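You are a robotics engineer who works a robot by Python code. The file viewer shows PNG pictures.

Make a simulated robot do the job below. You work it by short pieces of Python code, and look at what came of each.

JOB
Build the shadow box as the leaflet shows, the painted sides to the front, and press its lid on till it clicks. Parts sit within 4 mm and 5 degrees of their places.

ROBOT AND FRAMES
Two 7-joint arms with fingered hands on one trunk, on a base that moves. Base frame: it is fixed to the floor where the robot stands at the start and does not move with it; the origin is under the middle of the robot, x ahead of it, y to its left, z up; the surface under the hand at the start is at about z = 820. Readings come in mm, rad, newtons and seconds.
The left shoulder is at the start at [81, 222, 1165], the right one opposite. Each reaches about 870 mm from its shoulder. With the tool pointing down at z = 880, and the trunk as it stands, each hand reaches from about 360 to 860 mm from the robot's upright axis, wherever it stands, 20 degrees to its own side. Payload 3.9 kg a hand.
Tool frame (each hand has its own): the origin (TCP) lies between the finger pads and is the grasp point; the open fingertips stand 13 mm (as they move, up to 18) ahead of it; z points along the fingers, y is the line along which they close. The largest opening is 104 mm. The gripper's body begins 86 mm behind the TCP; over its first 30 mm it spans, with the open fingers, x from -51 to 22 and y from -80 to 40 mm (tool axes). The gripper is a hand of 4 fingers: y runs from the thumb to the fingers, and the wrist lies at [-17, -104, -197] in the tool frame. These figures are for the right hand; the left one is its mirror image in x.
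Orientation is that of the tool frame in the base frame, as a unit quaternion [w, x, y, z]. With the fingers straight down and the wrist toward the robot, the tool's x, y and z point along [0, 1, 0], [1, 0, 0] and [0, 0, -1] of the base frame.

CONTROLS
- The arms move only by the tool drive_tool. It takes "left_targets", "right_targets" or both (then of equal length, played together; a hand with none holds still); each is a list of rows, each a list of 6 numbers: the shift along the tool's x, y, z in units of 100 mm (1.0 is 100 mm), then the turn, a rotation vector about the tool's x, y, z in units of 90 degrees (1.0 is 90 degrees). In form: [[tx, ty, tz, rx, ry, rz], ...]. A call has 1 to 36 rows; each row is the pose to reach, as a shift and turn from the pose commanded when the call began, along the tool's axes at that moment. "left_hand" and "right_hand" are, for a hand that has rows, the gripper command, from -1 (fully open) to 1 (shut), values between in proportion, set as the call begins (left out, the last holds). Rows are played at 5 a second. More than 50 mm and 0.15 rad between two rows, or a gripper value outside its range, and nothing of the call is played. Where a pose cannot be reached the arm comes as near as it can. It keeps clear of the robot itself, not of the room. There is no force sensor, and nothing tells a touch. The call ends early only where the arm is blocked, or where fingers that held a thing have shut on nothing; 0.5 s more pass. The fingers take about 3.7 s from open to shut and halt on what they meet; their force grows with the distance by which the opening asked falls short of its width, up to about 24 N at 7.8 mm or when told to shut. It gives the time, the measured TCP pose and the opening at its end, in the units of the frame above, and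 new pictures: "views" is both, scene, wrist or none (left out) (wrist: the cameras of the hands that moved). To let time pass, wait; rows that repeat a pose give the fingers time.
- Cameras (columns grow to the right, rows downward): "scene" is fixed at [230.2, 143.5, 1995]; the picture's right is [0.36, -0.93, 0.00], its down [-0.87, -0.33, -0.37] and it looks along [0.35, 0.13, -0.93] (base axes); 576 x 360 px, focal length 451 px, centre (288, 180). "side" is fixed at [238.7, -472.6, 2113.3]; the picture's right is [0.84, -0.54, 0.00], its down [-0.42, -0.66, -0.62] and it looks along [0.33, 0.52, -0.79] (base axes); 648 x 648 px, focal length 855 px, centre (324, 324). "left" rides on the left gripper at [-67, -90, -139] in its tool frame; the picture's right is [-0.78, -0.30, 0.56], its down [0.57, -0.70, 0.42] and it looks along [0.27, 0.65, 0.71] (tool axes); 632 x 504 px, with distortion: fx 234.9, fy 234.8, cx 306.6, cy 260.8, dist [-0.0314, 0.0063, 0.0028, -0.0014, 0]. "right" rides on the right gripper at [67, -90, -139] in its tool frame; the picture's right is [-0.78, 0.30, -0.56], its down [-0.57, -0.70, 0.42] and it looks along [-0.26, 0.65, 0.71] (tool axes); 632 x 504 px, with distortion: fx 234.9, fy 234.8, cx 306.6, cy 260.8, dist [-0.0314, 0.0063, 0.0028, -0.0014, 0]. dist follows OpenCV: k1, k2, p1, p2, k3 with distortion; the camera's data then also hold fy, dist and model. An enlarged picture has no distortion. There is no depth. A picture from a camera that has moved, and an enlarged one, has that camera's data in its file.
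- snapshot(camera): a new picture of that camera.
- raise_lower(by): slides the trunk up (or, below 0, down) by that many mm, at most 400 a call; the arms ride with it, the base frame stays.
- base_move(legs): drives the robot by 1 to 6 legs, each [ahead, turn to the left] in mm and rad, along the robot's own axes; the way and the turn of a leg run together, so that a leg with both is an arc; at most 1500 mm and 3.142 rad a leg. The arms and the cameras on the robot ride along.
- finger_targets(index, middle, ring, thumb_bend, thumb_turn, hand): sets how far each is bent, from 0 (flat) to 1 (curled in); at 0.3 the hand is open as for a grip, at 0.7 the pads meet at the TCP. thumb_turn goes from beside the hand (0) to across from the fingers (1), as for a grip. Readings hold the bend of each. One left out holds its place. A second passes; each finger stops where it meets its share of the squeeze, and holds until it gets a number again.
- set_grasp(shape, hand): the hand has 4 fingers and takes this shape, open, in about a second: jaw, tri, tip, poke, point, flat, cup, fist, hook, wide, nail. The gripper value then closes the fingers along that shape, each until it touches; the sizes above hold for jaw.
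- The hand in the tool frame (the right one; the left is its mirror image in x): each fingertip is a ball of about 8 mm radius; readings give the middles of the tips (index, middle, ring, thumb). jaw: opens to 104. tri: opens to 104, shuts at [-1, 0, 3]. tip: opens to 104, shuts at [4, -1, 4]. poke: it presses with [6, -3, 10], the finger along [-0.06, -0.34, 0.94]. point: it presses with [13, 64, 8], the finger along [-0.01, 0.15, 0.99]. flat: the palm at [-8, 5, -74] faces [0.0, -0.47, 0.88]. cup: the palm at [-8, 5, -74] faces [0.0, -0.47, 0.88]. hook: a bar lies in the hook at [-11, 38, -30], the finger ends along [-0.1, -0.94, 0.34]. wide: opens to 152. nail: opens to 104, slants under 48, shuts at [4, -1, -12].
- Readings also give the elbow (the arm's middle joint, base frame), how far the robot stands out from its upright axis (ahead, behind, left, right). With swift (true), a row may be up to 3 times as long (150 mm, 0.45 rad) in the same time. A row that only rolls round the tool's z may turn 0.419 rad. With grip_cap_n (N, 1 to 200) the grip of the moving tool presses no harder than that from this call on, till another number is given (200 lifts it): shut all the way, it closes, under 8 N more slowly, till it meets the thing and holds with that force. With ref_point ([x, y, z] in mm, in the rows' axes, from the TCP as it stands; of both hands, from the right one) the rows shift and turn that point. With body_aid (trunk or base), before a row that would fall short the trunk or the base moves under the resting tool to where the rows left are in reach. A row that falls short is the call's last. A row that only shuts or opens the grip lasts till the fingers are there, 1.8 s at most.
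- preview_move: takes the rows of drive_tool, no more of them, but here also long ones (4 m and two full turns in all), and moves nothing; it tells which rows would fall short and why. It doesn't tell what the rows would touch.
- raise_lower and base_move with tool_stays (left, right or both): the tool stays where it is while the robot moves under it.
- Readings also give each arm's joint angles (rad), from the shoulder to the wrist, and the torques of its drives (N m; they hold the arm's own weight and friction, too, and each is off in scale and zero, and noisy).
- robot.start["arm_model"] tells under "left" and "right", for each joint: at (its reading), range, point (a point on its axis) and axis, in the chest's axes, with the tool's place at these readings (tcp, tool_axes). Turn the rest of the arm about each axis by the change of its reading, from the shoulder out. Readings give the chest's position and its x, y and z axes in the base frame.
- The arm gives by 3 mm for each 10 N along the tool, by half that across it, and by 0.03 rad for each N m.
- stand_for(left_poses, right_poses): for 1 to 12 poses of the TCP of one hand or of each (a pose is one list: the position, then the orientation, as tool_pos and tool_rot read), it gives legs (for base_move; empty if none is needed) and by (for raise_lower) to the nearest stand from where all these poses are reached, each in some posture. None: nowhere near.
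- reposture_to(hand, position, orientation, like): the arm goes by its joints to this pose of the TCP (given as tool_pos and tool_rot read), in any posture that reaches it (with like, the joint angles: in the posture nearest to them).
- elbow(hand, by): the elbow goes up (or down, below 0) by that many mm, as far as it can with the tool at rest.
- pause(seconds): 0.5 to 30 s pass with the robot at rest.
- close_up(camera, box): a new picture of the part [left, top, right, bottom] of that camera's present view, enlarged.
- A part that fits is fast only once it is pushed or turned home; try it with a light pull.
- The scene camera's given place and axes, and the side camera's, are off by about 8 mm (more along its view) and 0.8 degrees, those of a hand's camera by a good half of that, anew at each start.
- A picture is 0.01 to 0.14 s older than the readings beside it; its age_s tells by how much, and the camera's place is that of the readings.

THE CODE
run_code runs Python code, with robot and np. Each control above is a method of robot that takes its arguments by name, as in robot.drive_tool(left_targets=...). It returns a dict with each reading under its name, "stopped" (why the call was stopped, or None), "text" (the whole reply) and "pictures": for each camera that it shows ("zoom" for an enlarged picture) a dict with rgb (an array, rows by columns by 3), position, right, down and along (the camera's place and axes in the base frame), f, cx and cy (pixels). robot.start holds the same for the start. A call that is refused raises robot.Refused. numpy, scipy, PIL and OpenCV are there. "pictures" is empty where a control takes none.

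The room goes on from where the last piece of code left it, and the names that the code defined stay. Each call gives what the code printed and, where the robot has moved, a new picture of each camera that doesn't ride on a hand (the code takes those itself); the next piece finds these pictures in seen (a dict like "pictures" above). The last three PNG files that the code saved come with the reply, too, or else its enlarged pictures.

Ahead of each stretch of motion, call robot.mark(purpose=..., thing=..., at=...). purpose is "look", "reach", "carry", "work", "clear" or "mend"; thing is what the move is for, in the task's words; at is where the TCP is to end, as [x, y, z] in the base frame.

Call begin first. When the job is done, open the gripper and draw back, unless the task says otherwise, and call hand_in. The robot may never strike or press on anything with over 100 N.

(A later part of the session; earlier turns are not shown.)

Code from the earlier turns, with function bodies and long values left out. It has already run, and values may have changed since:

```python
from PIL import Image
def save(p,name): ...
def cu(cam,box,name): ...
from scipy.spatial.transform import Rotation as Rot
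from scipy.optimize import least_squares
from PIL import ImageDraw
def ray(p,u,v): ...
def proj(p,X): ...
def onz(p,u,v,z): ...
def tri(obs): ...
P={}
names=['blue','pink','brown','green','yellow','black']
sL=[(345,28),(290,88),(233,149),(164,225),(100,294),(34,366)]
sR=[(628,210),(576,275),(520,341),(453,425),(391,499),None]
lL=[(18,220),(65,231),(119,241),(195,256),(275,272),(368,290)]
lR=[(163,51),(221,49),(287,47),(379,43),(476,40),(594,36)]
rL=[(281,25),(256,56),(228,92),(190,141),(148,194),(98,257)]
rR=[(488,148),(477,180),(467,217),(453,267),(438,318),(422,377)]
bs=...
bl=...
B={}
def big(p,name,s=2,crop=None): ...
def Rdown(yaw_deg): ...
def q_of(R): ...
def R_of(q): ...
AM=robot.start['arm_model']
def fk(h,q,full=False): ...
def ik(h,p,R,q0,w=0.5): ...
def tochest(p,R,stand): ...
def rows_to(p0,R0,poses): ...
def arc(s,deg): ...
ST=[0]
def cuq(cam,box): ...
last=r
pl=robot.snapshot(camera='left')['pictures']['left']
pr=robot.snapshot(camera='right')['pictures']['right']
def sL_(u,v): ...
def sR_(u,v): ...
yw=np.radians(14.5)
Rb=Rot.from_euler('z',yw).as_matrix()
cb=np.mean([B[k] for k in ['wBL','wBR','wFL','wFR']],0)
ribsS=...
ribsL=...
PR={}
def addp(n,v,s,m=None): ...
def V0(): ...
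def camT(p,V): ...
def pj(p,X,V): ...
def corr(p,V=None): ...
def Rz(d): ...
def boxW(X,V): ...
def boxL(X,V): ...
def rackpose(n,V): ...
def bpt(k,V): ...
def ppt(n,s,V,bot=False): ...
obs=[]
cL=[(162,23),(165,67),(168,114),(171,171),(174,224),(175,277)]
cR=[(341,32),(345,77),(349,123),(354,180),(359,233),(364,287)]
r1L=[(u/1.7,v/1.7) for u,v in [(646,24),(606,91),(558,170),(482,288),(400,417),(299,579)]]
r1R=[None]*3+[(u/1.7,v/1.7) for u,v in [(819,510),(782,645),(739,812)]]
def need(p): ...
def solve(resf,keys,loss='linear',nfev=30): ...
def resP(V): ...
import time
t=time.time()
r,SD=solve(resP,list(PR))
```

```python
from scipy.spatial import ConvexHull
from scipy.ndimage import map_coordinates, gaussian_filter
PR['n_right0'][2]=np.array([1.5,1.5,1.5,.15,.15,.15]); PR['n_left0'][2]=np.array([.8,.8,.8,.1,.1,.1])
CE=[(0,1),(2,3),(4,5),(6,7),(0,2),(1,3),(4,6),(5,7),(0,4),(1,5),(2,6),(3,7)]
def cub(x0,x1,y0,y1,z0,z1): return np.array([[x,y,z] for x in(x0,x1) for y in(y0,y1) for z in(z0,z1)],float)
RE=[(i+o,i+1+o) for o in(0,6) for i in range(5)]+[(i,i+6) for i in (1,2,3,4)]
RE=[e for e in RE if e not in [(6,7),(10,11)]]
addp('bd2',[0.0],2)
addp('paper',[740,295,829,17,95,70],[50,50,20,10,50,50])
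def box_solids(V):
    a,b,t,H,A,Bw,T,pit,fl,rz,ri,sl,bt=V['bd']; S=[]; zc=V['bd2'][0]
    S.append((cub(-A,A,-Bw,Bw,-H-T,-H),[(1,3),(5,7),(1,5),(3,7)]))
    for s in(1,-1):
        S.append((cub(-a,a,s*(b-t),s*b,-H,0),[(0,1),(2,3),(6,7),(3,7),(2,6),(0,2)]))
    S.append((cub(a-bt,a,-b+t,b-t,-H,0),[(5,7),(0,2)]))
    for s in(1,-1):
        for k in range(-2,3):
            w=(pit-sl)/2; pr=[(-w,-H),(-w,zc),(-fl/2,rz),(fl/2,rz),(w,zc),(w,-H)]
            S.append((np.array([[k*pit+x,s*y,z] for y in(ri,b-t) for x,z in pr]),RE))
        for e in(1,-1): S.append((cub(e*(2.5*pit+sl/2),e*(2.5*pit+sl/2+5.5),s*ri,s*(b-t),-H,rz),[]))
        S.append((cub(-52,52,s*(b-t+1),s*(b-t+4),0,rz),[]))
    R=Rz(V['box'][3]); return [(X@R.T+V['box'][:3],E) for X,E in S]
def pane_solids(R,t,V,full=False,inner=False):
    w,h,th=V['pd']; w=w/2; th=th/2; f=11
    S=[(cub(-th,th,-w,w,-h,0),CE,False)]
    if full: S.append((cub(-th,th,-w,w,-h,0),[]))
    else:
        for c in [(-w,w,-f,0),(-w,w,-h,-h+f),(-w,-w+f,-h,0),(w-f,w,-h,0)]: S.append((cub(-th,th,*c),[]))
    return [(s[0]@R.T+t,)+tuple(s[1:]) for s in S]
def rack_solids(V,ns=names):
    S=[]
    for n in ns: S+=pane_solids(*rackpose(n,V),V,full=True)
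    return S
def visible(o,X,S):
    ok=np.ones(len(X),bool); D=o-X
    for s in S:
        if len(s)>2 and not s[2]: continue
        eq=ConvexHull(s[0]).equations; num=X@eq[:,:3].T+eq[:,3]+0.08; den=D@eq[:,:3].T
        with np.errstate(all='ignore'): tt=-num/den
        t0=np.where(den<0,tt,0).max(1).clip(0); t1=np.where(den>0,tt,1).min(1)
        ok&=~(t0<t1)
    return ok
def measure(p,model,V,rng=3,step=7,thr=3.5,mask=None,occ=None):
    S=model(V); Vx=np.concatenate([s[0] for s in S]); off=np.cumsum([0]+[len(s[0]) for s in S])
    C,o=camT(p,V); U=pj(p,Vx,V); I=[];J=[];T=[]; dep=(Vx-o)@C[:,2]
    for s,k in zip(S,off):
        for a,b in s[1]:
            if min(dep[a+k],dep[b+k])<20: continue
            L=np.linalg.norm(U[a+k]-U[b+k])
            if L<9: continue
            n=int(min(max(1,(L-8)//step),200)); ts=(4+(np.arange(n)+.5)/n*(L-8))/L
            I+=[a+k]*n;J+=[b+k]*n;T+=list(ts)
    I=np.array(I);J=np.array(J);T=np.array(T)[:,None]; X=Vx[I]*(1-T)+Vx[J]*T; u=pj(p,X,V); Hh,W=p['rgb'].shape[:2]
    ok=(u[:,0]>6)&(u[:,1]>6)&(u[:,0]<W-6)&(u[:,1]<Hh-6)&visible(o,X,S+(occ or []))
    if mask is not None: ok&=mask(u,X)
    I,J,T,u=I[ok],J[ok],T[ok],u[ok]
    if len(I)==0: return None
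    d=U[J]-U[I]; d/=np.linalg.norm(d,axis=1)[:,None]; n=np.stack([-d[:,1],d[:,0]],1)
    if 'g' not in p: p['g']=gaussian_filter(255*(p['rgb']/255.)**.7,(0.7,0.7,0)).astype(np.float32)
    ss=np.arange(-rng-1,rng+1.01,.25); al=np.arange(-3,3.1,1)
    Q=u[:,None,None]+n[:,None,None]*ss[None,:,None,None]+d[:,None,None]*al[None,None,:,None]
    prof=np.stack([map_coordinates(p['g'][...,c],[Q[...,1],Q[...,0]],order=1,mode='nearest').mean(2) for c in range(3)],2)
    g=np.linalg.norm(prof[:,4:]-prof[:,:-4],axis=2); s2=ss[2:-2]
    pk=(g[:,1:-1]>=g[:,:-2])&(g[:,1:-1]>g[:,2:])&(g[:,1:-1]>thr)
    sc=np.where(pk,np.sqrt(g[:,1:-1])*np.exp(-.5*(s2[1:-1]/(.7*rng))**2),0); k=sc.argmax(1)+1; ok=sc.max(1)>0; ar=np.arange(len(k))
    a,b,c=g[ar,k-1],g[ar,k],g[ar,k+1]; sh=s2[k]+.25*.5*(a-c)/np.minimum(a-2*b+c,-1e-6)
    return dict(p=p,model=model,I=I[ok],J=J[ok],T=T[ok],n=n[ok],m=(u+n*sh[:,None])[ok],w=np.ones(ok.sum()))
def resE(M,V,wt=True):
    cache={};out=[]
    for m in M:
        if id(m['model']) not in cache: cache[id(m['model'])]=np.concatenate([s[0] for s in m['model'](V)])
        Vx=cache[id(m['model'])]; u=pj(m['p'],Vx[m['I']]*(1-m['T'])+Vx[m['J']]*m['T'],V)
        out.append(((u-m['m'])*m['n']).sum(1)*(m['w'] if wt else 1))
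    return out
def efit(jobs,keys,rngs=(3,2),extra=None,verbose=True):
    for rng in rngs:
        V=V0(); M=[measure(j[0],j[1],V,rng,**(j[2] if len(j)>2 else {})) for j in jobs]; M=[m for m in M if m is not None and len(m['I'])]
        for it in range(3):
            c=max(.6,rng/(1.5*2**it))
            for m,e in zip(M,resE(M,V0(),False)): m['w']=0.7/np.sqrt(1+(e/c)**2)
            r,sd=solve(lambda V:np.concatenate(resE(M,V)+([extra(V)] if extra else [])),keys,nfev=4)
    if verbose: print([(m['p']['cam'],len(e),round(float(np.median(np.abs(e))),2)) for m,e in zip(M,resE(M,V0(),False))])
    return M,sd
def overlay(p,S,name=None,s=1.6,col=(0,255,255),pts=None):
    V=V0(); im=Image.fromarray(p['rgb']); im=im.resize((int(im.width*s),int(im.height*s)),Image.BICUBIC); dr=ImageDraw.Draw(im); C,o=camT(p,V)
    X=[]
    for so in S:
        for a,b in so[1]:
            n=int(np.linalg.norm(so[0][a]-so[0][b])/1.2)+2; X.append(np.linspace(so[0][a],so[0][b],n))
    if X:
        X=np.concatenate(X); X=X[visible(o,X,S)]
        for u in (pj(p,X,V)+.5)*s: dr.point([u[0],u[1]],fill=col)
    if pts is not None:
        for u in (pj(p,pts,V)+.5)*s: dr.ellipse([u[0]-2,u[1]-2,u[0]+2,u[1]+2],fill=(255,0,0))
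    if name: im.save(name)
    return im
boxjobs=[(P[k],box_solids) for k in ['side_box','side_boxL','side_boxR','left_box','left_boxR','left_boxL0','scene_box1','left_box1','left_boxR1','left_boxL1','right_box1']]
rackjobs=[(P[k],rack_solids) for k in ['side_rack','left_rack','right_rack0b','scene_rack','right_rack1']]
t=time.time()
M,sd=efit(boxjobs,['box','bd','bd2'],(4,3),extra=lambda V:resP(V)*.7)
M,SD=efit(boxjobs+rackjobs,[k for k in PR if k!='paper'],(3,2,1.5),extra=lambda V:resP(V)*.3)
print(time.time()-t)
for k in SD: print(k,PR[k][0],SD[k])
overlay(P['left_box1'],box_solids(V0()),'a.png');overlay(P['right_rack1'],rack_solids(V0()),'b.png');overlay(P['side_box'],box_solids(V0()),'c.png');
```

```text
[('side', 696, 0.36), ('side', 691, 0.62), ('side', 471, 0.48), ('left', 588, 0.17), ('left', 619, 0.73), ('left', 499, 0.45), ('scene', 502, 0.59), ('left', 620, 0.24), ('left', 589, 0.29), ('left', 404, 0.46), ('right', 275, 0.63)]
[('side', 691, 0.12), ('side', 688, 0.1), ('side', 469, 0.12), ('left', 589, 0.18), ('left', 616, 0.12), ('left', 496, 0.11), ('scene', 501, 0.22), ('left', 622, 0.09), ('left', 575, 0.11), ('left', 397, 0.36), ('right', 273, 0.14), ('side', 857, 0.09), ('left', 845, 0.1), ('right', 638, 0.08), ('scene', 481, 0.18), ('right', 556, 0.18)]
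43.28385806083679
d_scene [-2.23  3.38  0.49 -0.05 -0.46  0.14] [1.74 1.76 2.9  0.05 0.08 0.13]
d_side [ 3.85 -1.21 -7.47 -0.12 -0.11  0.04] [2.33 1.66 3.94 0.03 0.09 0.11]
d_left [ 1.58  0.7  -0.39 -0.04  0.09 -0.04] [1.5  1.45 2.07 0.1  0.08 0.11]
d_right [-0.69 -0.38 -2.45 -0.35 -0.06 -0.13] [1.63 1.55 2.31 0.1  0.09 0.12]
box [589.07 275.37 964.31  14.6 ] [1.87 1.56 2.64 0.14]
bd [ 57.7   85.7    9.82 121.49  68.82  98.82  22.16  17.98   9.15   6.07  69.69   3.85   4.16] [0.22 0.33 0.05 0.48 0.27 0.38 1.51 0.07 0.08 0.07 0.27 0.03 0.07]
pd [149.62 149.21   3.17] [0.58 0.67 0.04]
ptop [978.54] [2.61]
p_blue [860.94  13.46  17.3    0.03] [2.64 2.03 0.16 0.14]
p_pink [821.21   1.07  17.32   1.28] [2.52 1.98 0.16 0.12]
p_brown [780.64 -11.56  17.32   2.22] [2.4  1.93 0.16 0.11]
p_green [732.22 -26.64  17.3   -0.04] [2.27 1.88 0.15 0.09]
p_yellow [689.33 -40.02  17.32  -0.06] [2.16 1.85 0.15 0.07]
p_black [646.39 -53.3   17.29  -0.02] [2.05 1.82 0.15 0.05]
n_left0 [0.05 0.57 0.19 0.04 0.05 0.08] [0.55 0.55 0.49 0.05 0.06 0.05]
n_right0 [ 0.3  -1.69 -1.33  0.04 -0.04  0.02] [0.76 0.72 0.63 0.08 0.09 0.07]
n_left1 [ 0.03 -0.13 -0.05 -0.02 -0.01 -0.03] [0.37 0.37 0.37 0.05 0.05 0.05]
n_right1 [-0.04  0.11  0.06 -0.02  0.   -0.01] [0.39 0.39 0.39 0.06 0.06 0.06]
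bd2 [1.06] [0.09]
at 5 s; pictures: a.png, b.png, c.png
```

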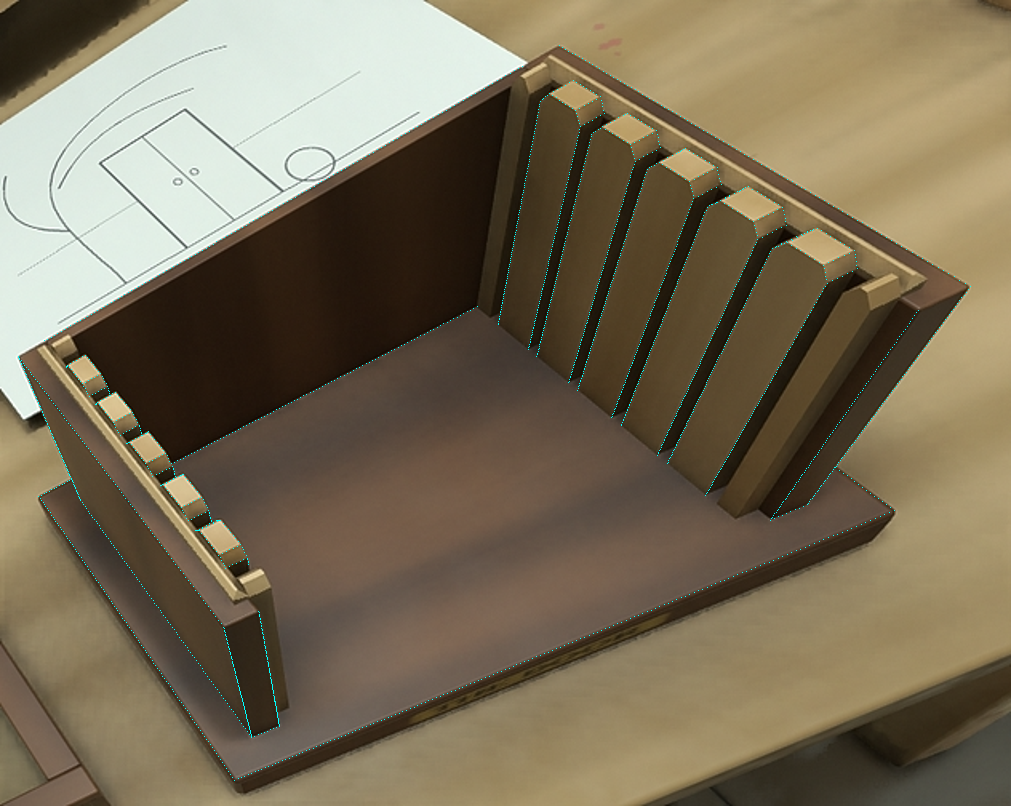

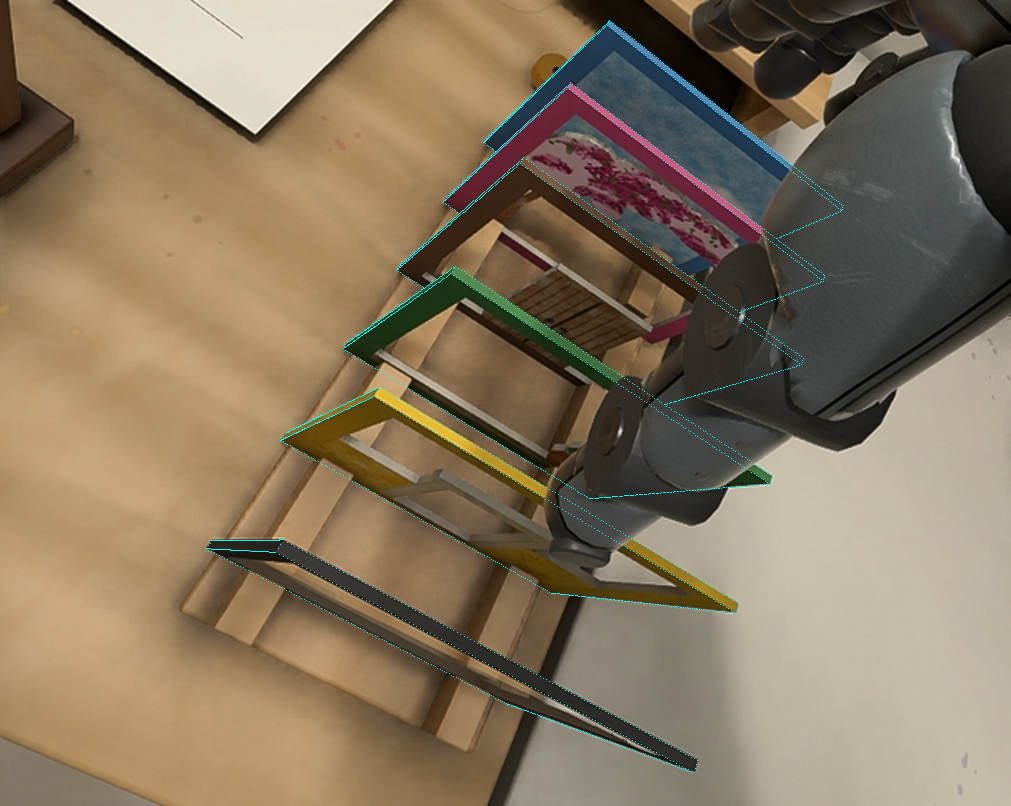

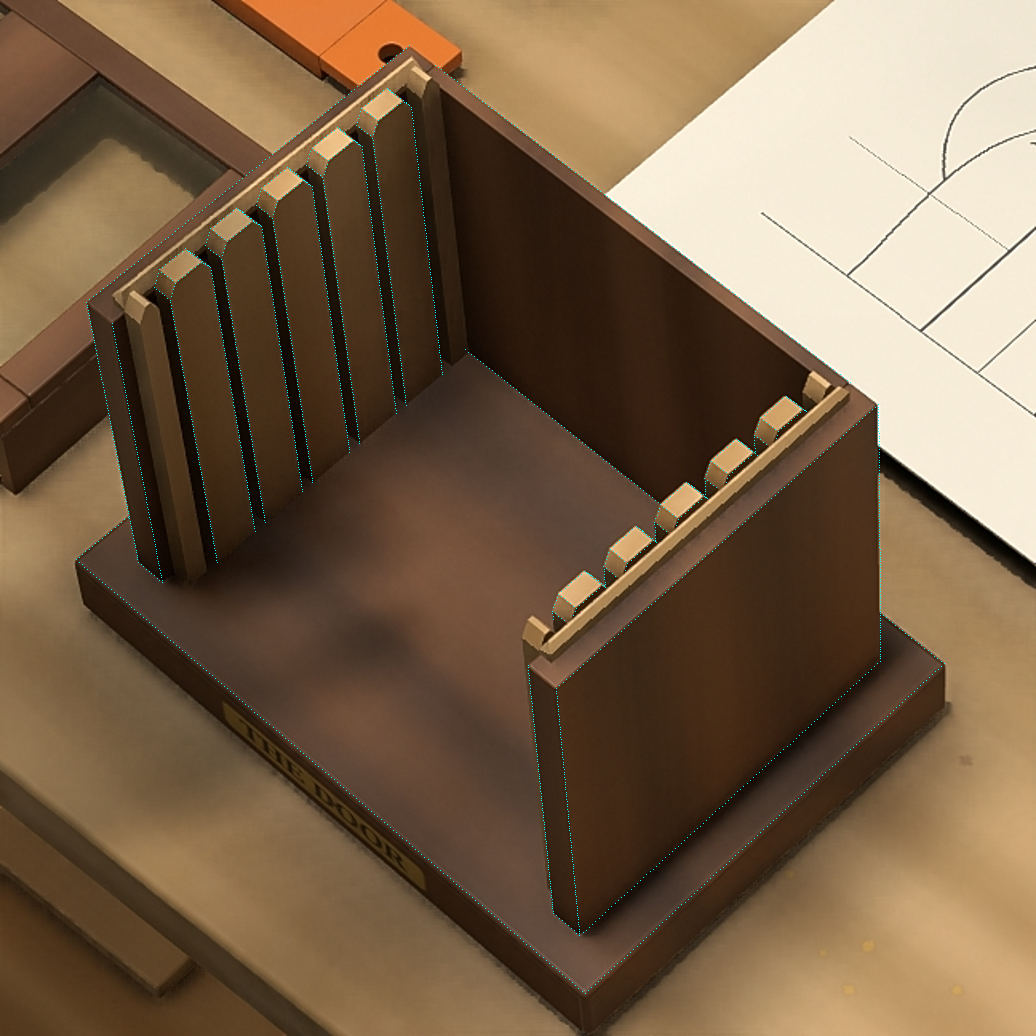

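```python
def tips(rd,h): return np.array(rd[h+'_fingertips'])@R_of(rd[h+'_tool_rot']).T+rd[h+'_tool_pos']
def fullpic(cam):
    p=robot.snapshot(camera=cam)['pictures'][cam]; p['cam']=cam;p['st']=ST[0]; return p
def around(cam,X,pad=8,minw=None):
    p=fullpic(cam); u=proj(p,np.array(X,float)); Hh,W=p['rgb'].shape[:2]
    lo=u.min(0)-pad; hi=u.max(0)+pad; c=(lo+hi)/2; hw=np.maximum((hi-lo)/2,np.array([W,Hh])/12 if minw is None else minw/2)
    b=np.r_[np.clip(c-hw,0,[W-20,Hh-20]),np.clip(c+hw,20,[W,Hh])]
    q=cuq(cam,b); need(q); return q
def tipov(p,T,s=1.3):
    V=V0(); im=overlay(p,[],s=s); dr=ImageDraw.Draw(im); C,o=camT(p,V)
    for c in T:
        d=(c-o)/np.linalg.norm(c-o); a=np.cross(d,[0,0,1.]);a/=np.linalg.norm(a);b=np.cross(d,a); th=np.linspace(0,2*np.pi,60)[:,None]
        for u in (pj(p,c+8*(np.cos(th)*a+np.sin(th)*b),V)+.5)*s: dr.point([u[0],u[1]],fill=(255,0,0)); dr.point([u[0]+1,u[1]],fill=(255,0,0))
    return im
def hcat(ims,name):
    im=Image.new('RGB',(sum(i.width for i in ims),max(i.height for i in ims)));x=0
    for i in ims: im.paste(i,(x,0));x+=i.width
    im.save(name)
TR=tips(last,'right');TL=tips(last,'left')
hcat([tipov(around('right',TR,20),TR),tipov(around('left',TL,20),TL)],'a.png')
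hcat([tipov(around('side',TR),TR),tipov(around('side',TL),TL)],'b.png')
hcat([tipov(around('scene',TR),TR),tipov(around('scene',TL),TL)],'c.png')
```

```text
at 5 s; pictures: a.png, b.png, c.png
```

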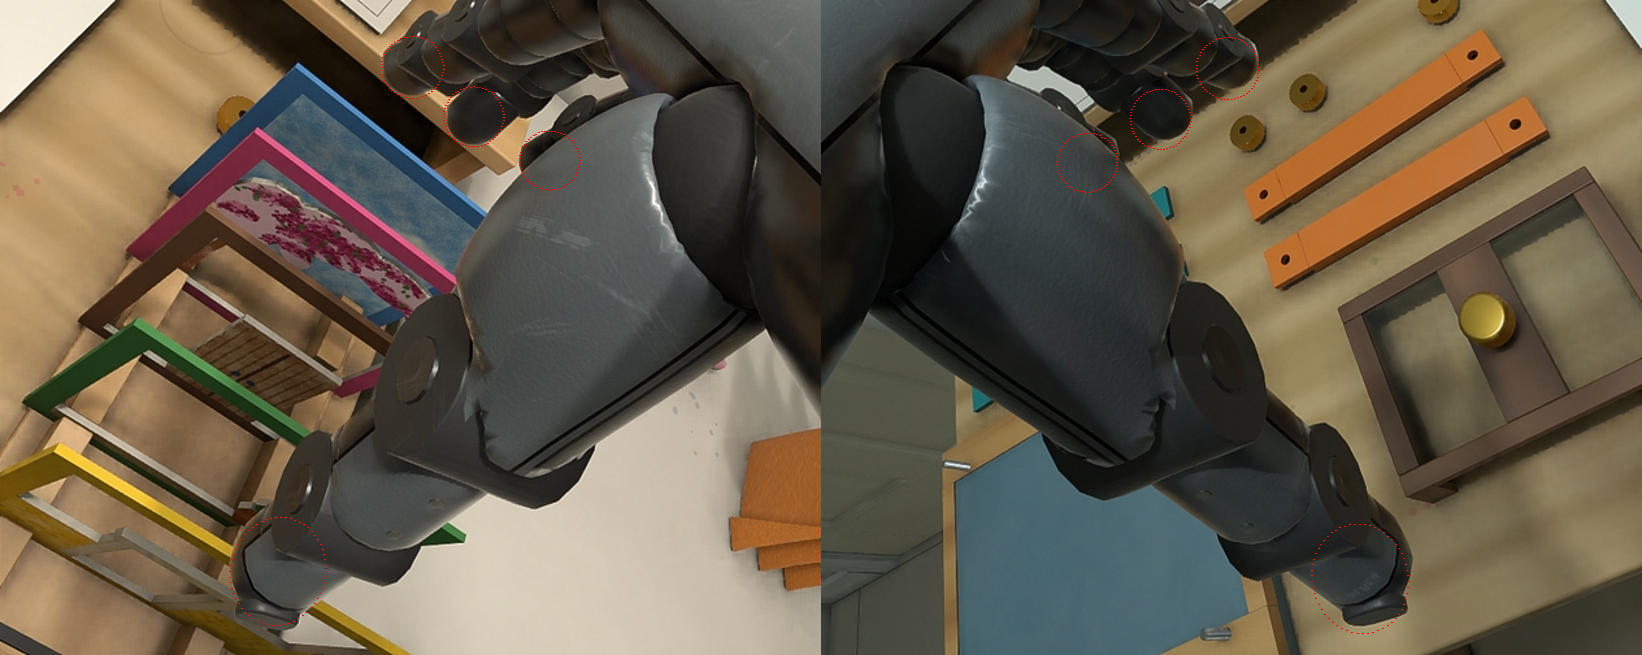

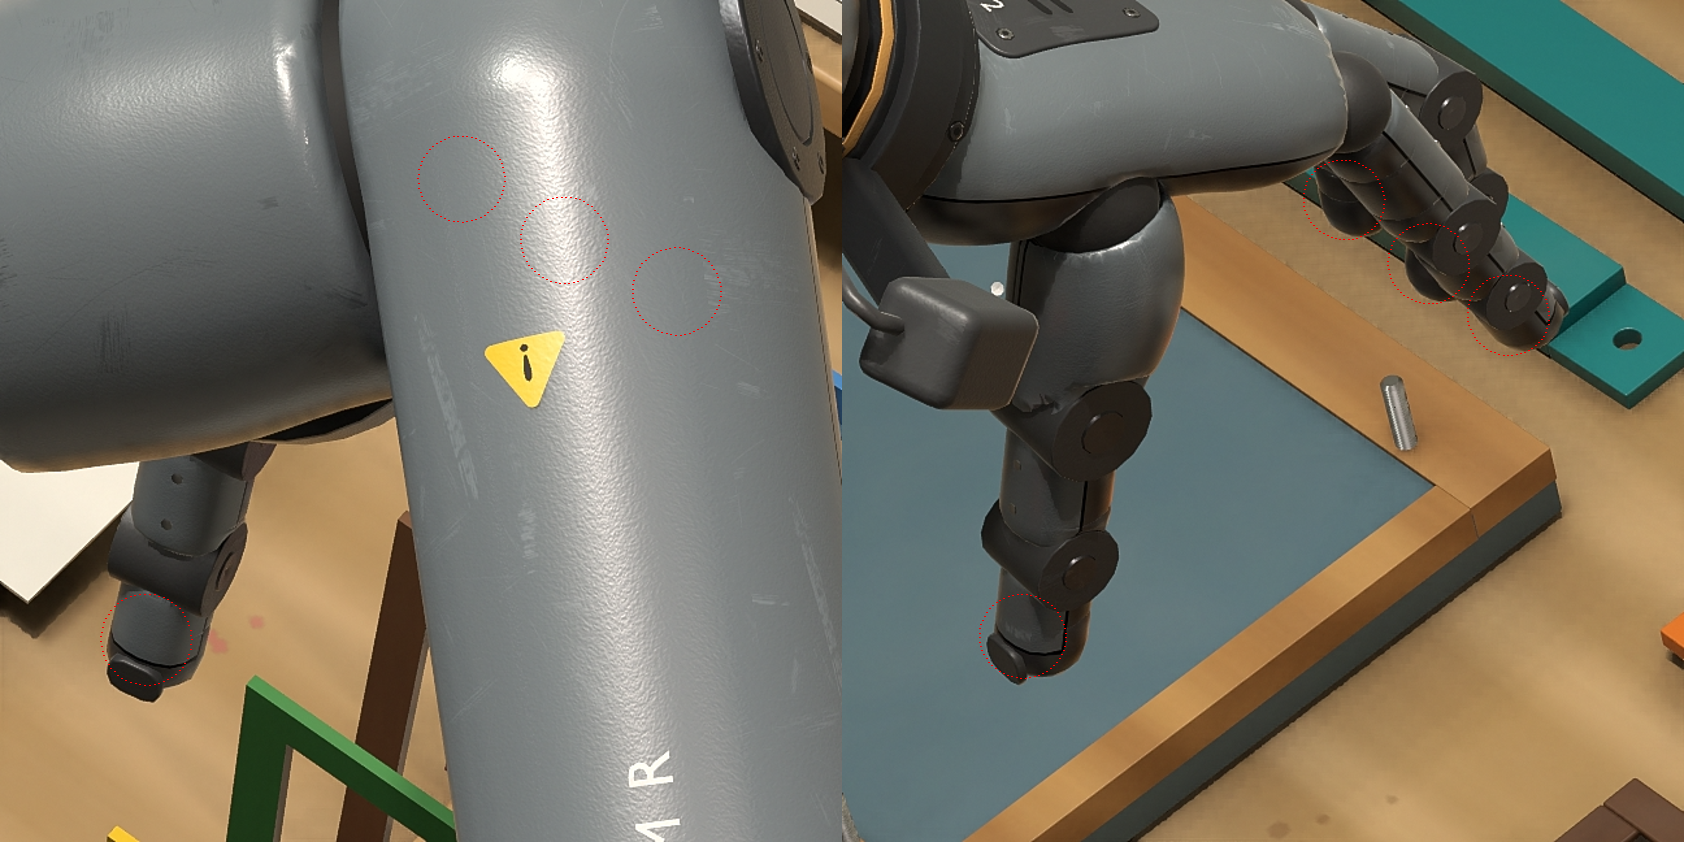

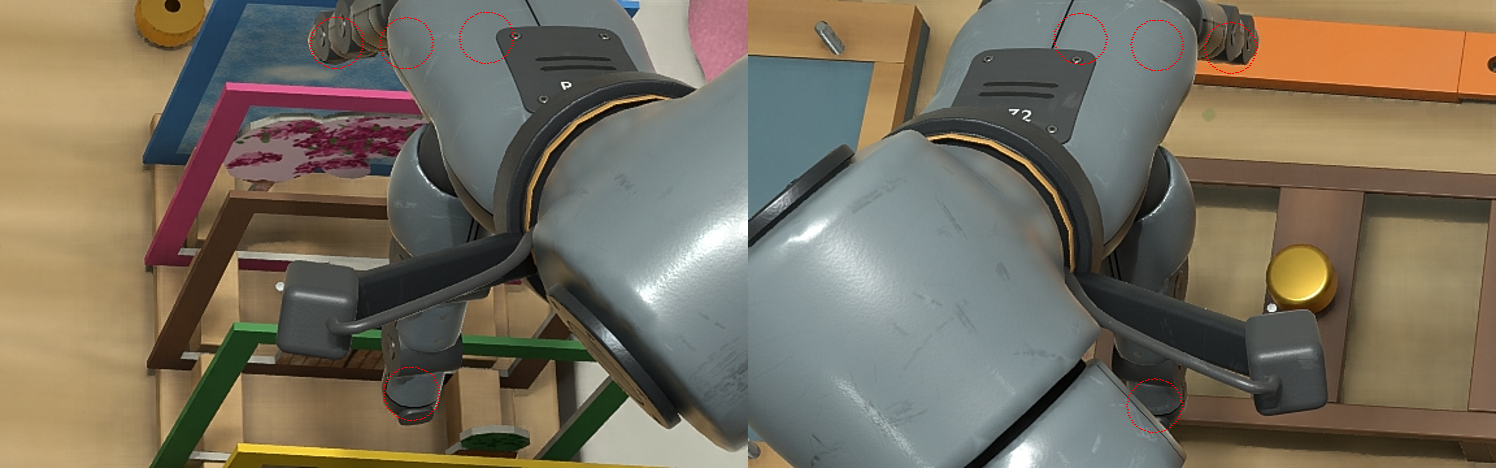

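```python
P['side_TR1']=around('side',TR);P['side_TL1']=around('side',TL);P['scene_TR1']=around('scene',TR);P['scene_TL1']=around('scene',TL)
P['right_T1']=around('right',TR,20);P['left_T1']=around('left',TL,20)
def dot(p,uv,r=7):
    u,v=int(round(uv[0])),int(round(uv[1])); a=p['rgb'][v-r:v+r+1,u-r:u+r+1,2].astype(float); bg=np.median(a); w=(a>bg+.3*(a.max()-bg))*1.
    yy,xx=np.mgrid[-r:r+1,-r:r+1]; return (u+(xx*w).sum()/w.sum(),v+(yy*w).sum()/w.sum())
dots=[(P['side_TL1'],((997-842)/1.3,289/1.3),'left_box1'),(P['scene_TR1'],(280/1.3,287/1.3),'right_rack1'),(P['scene_TL1'],((1272-748)/1.3,309/1.3),'left_box1'),(P['side_hand'],(13,361),'left_box'),(P['scene_box'],(363,263),'left_box')]
dots=[(p,dot(p,uv),k) for p,uv,k in dots]
for p,uv,k in dots: print(p['cam'],k,np.array(uv),pj(p,P[k]['position'],V0()))
for a,b in [(0,2),(3,4)]:
    X,e=tri([(corr(dots[a][0]),*dots[a][1]),(corr(dots[b][0]),*dots[b][1])]); q=P[dots[a][2]]
    print(X,e,np.stack([q['right'],q['down'],q['along']])@(X-q['position']))
P['side_camR1']=around('side',[P['right_rack1']['position']]); overlay(P['side_camR1'],[],'a.png',1,pts=[P['right_rack1']['position']]);
```

```text
side left_box1 [119.16 221.65] [[105.65 279.58]]
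scene right_rack1 [215.29 219.84] [[239.45 231.93]]
scene left_box1 [403.26 236.88] [[411.09 271.22]]
side left_box [ 13.2  361.02] [[ -8.53 414.48]]
scene left_box [362.54 263.15] [[361.61 283.06]]
[ 399.59  361.08 1314.69] [np.float64(0.07340525315476286), np.float64(0.07340525315480827)] [-9.33 -9.47 -1.77]
[ 403.55  221.51 1314.84] [np.float64(0.07295526034967842), np.float64(0.07295526034955024)] [-9.5  -8.26 -1.29]
at 5 s; pictures: a.png
```

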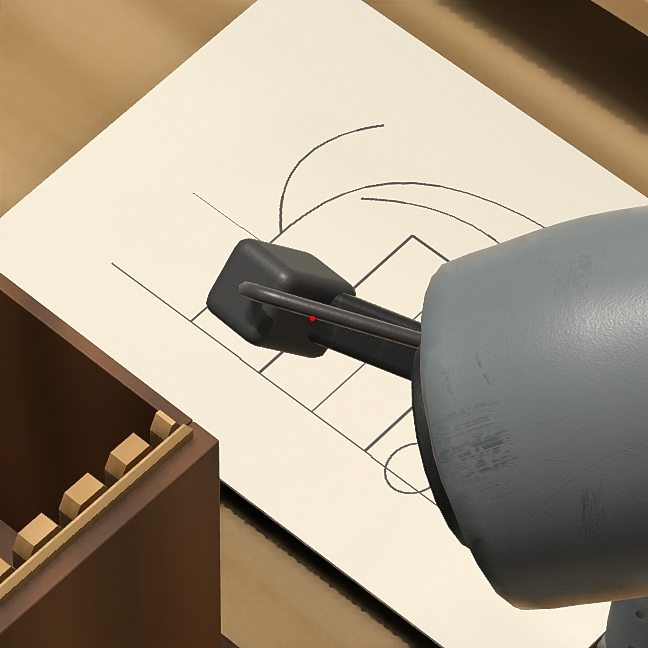

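```python
addp('lamp',[-9,-9,-1],5)
TL0=tips(robot.start,'left')
anch=[(P['side_TL1'],TL[0],((1519-842)/1.3,309/1.3)),(P['side_TL1'],TL[3],((1044-842)/1.3,636/1.3)),(P['side_TR1'],TR[3],(158/1.3,642/1.3)),
(P['scene_TR1'],TR[0],(334/1.3,42/1.3)),(P['scene_TL1'],TL[0],((1232-748)/1.3,42/1.3)),(P['scene_TR1'],TR[3],(414/1.3,391/1.3)),
(P['right_T1'],TR[1],(476/1.3,114/1.3)),(P['right_T1'],TR[0],(411/1.3,68/1.3)),(P['left_T1'],TL[1],((1163-821)/1.3,114/1.3)),(P['left_T1'],TL[0],((1229-821)/1.3,66/1.3)),
(P['side_hand'],TL0[0],(579,391)),(P['side_hand'],TL0[3],(115,562))]
def resA(V):
    out=[]
    for p,X,uv in anch: out.append((pj(p,X,V)[0]-uv)*np.linalg.norm(X-p['position'])/p['f']/0.8)
    for p,uv,k in dots:
        q=P[k];X=q['position']+np.stack([q['right'],q['down'],q['along']],1)@V['lamp']
        out.append((pj(p,X,V)[0]-uv)*np.linalg.norm(X-p['position'])/p['f']/0.6)
    out.append([(V['bd'][7]-18)/.03])
    return np.concatenate(out)
M0=M
r,SD=solve(lambda V:np.concatenate(resE(M0,V)+[resA(V),resP(V)*.2]),[k for k in PR if k!='paper'],nfev=6)
for k in SD: print(k,PR[k][0],SD[k])
print(resA(V0()))
```

```text
d_scene [-3.57  5.81  0.57 -0.02 -0.44  0.06] [1.   0.84 0.79 0.04 0.05 0.05]
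d_side [ 2.78 -0.68 -6.66 -0.1  -0.16 -0.03] [0.93 0.66 1.07 0.03 0.04 0.04]
d_left [ 1.55  2.02 -2.31 -0.09  0.05 -0.1 ] [0.47 0.47 0.73 0.06 0.06 0.07]
d_right [-1.5  -0.04 -4.61 -0.29 -0.1  -0.18] [0.57 0.51 0.72 0.07 0.07 0.07]
box [586.6  275.45 965.76  14.69] [0.4  0.36 0.75 0.06]
bd [ 57.6   85.54   9.8  121.23  68.69  98.64  21.87  17.95   9.14   6.05  69.56   3.84   4.15] [0.07 0.09 0.04 0.18 0.09 0.12 1.97 0.02 0.07 0.06 0.08 0.03 0.07]
pd [149.35 148.93   3.16] [0.18 0.38 0.04]
ptop [979.98] [0.75]
p_blue [858.36  14.44  17.39   0.03] [0.65 0.41 0.1  0.14]
p_pink [818.72   2.01  17.41   1.28] [0.62 0.39 0.09 0.12]
p_brown [778.24 -10.67  17.4    2.21] [0.58 0.38 0.08 0.11]
p_green [729.92 -25.8   17.39  -0.06] [0.55 0.37 0.08 0.09]
p_yellow [687.14 -39.22  17.41  -0.08] [0.52 0.36 0.07 0.07]
p_black [644.29 -52.53  17.38  -0.03] [0.5  0.37 0.07 0.05]
n_left0 [0.35 0.31 0.15 0.04 0.05 0.07] [0.4  0.43 0.4  0.05 0.05 0.05]
n_right0 [ 0.55 -1.62 -1.1   0.03 -0.03  0.01] [0.67 0.56 0.56 0.08 0.09 0.07]
n_left1 [-0.05 -0.03 -0.07 -0.02 -0.02 -0.03] [0.36 0.36 0.36 0.05 0.05 0.05]
n_right1 [-0.08  0.11  0.02 -0.02  0.   -0.01] [0.38 0.38 0.39 0.06 0.06 0.06]
bd2 [1.05] [0.09]
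lamp [-8.52 -6.65 -1.51] [0.38 0.48 0.99]
[ 0.14  0.78 -2.58 -0.85 -0.23 -0.6   2.2  -1.62  0.42 -0.5  -0.12 -0.97 -0.2   0.63  1.29 -0.34 -0.51 -0.48 -0.31 -1.2   0.26 -1.6  -1.34 -1.43  0.46  2.42
 -3.43  2.72  0.28  0.52  1.1   1.34  0.66 -0.59 -1.65]
at 5 s; pictures: none, as the robot has not moved
```

```python
from scipy.interpolate import PchipInterpolator
CMD={h:(np.array(last[h+'_tool_pos']),R_of(last[h+'_tool_rot'])) for h in('left','right')}
def gval(o): return 1-2*o/104
def bez(pts,n,ease=True):
    pts=np.array(pts,float); t=np.linspace(0,1,400)[:,None]; Q=[q+0*t for q in pts]
    while len(Q)>1: Q=[a*(1-t)+b*t for a,b in zip(Q,Q[1:])]
    return resamp(Q[0],n,ease)
def resamp(C,n,ease=True):
    s=np.r_[0,np.cumsum(np.linalg.norm(np.diff(C,axis=0),axis=1))]+np.arange(len(C))*1e-9; u=np.arange(1,n+1)/n
    if ease: u=.5-.5*np.cos(np.pi*u)
    return np.stack([np.interp(u*s[-1],s,C[:,i]) for i in range(3)],1),u
def slerp(R0,R1,u): return R0@Rot.from_rotvec(Rot.from_matrix(R0.T@R1).as_rotvec()*u).as_matrix()
def mkpath(h,pts,R1,n,u0=0,u1=1):
    p0,R0=CMD[h]; X,u=bez([p0]+list(pts),n); return [(x,slerp(R0,R1,np.clip((t-u0)/(u1-u0),0,1))) for x,t in zip(X,u)]
def drive(left=None,right=None,**kw):
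    global last
    a={}
    for h,ps in(('left',left),('right',right)):
        if ps: a[h+'_targets']=rows_to(*CMD[h],ps)
    r=robot.drive_tool(**a,**kw); last=r; ST[0]+=1
    for h,ps in(('left',left),('right',right)):
        if ps:
            CMD[h]=(np.array(ps[-1][0],float),ps[-1][1])
            print(h,'pos',r[h+'_tool_pos'],'err',np.array(r[h+'_tool_pos'])-CMD[h][0],'rot err',np.degrees(Rot.from_matrix(R_of(r[h+'_tool_rot'])@CMD[h][1].T).as_rotvec()),'open',r[h+'_opening'],'\n tips',r[h+'_fingertips'],'\n q',r[h+'_joint angles'],'tq',r[h+'_joint torques'])
    print('t',r['time'],'stopped',r['stopped'],'chest',r['chest position'])
    if r['stopped']: print(r['text'])
    return r
Rl=R_of(last['left_tool_rot']); q=P['left_box1']; Cl=Rl.T@np.stack([q['right'],q['down'],q['along']],1)
V=V0()
for pos,yw in [((-10,260,1120),-25),((-20,270,1100),-20),((0,250,1100),-30),((-30,260,1130),-20)]:
    p=boxW([pos[0],pos[1],0],V);p[2]=pos[2];R=Rdown(yw); o=p+R@[-67,-90,-139];C=R@Cl
    X=boxW([(x,y,z) for x in(45,-45) for y in(75,-75) for z in(20,170)],V); c=(X-o)@C
    qq,e=ik('left',*tochest(p,R,(97,16,19.9,128)),np.array(last['left_joint angles']))
    print(p,yw,np.round(c[:,:2]/c[:,2:]*235+[307,261]).astype(int).tolist(),qq,round(e,1))
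print(np.array(AM['left']['range']).T)
```

```text
[ 511.01  524.42 1120.  ] -25 [[381, 205], [333, 118], [413, 127], [382, 20], [450, 206], [426, 91], [481, 114], [476, -32]] [ 0.37  1.1  -0.    1.88  1.46 -1.42 -0.32] 0.0
[ 498.8   531.56 1100.  ] -20 [[385, 188], [334, 86], [427, 106], [399, -22], [457, 191], [434, 53], [502, 92], [508, -87]] [ 0.26  1.13  0.02  1.93  1.42 -1.34 -0.25] 0.0
[ 523.22  517.28 1100.  ] -30 [[370, 206], [312, 113], [396, 127], [357, 16], [441, 201], [410, 73], [463, 108], [448, -43]] [ 0.4   1.05 -0.06  1.83  1.46 -1.43 -0.42] 0.0
[ 491.66  519.35 1130.  ] -20 [[383, 206], [336, 123], [422, 129], [394, 22], [447, 212], [423, 106], [489, 120], [488, -22]] [ 0.27  1.15  0.07  1.99  1.45 -1.39 -0.2 ] 0.0
[[-1.15 -0.4  -2.57  0.03 -2.86 -2.01 -3.  ]
 [ 2.97  2.57  2.57  2.51  2.86  2.01  3.  ]]
at 5 s; pictures: none, as the robot has not moved
```

```python
R,t=rackpose('blue',V0())
robot.mark(purpose='reach',thing='blue sky pane',at=[t[0],t[1],977])
r=robot.set_grasp(shape='tri',hand='right'); print(r['right_fingertips'],r['right_tool_pos'])
n=15
rp=mkpath('right',[[t[0]-20,t[1]-3,1090],t+[0,0,26]],Rdown(17.4),n)
lp=mkpath('left',[[500,530,1110]],Rdown(-15),n)
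print(robot.preview_move(left_targets=rows_to(*CMD['left'],lp),right_targets=rows_to(*CMD['right'],rp))['text'])
r=drive(left=lp,right=rp,right_hand=gval(22))
TR=tips(r,'right')
P['right_T2']=around('right',np.r_[TR,[ppt('blue',s,V0()) for s in(1,-1)]],20)
P['left_T2']=around('left',TR,10);P['side_T2']=around('side',TR);P['scene_T2']=around('scene',TR)
hcat([tipov(P['right_T2'],TR),tipov(P['left_T2'],TR)],'a.png')
hcat([tipov(P['side_T2'],TR),tipov(P['scene_T2'],TR)],'b.png')
hcat([Image.fromarray(fullpic(c)['rgb']) for c in('left','right')],'c.png')
```

```text
[[11.4, 59.1, 2.5], [-10.9, 60.0, 4.0], [-29.9, -7.0, -51.1], [0.2, -59.8, 0.6]] [701.9, 22.4, 1108.8]
every row is in reach
left fingertips at the last pose, as now bent (base frame): [[555.0, 503.0, 1109.0], [562.0, 525.0, 1108.0], [568.0, 548.0, 1112.0], [443.0, 545.0, 1110.0]]
right fingertips at the last pose, as now bent (base frame): [[911.0, 42.0, 1003.0], [918.0, 20.0, 1002.0], [860.0, -18.0, 1057.0], [800.0, -5.0, 1006.0]]
left pos [503.4, 530.7, 1110.4] err [3.4 0.7 0.4] rot err [ 0.05 -0.25  0.05] open 103.9 
 tips [[-12.1, 59.1, 3.3], [11.5, 60.1, 4.0], [35.1, 60.4, 0.5], [-0.6, -60.1, 1.4]] 
 q [0.262, 1.232, -0.031, 1.97, 1.429, -1.253, -0.12] tq [14.0, 12.14, 6.39, 2.7, -0.48, 1.06, 0.1]
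right pos [858.9, 13.8, 1005.7] err [ 0.54 -0.64 -0.28] rot err [ 0.2   0.28 -0.15] open 19.2 
 tips [[8.5, 19.7, 5.6], [-10.6, 19.6, 3.8], [-29.9, -7.3, -54.5], [0.5, -19.2, 3.4]] 
 q [0.897, 0.916, -0.712, 1.169, -2.178, 1.016, -2.735] tq [16.46, 9.35, 9.2, 2.27, 0.88, -0.38, 0.05]
t 9.5 stopped None chest [97.0, 16.0, 1291.5]
at 10 s; pictures: scene, side, a.png, b.png, c.png
```

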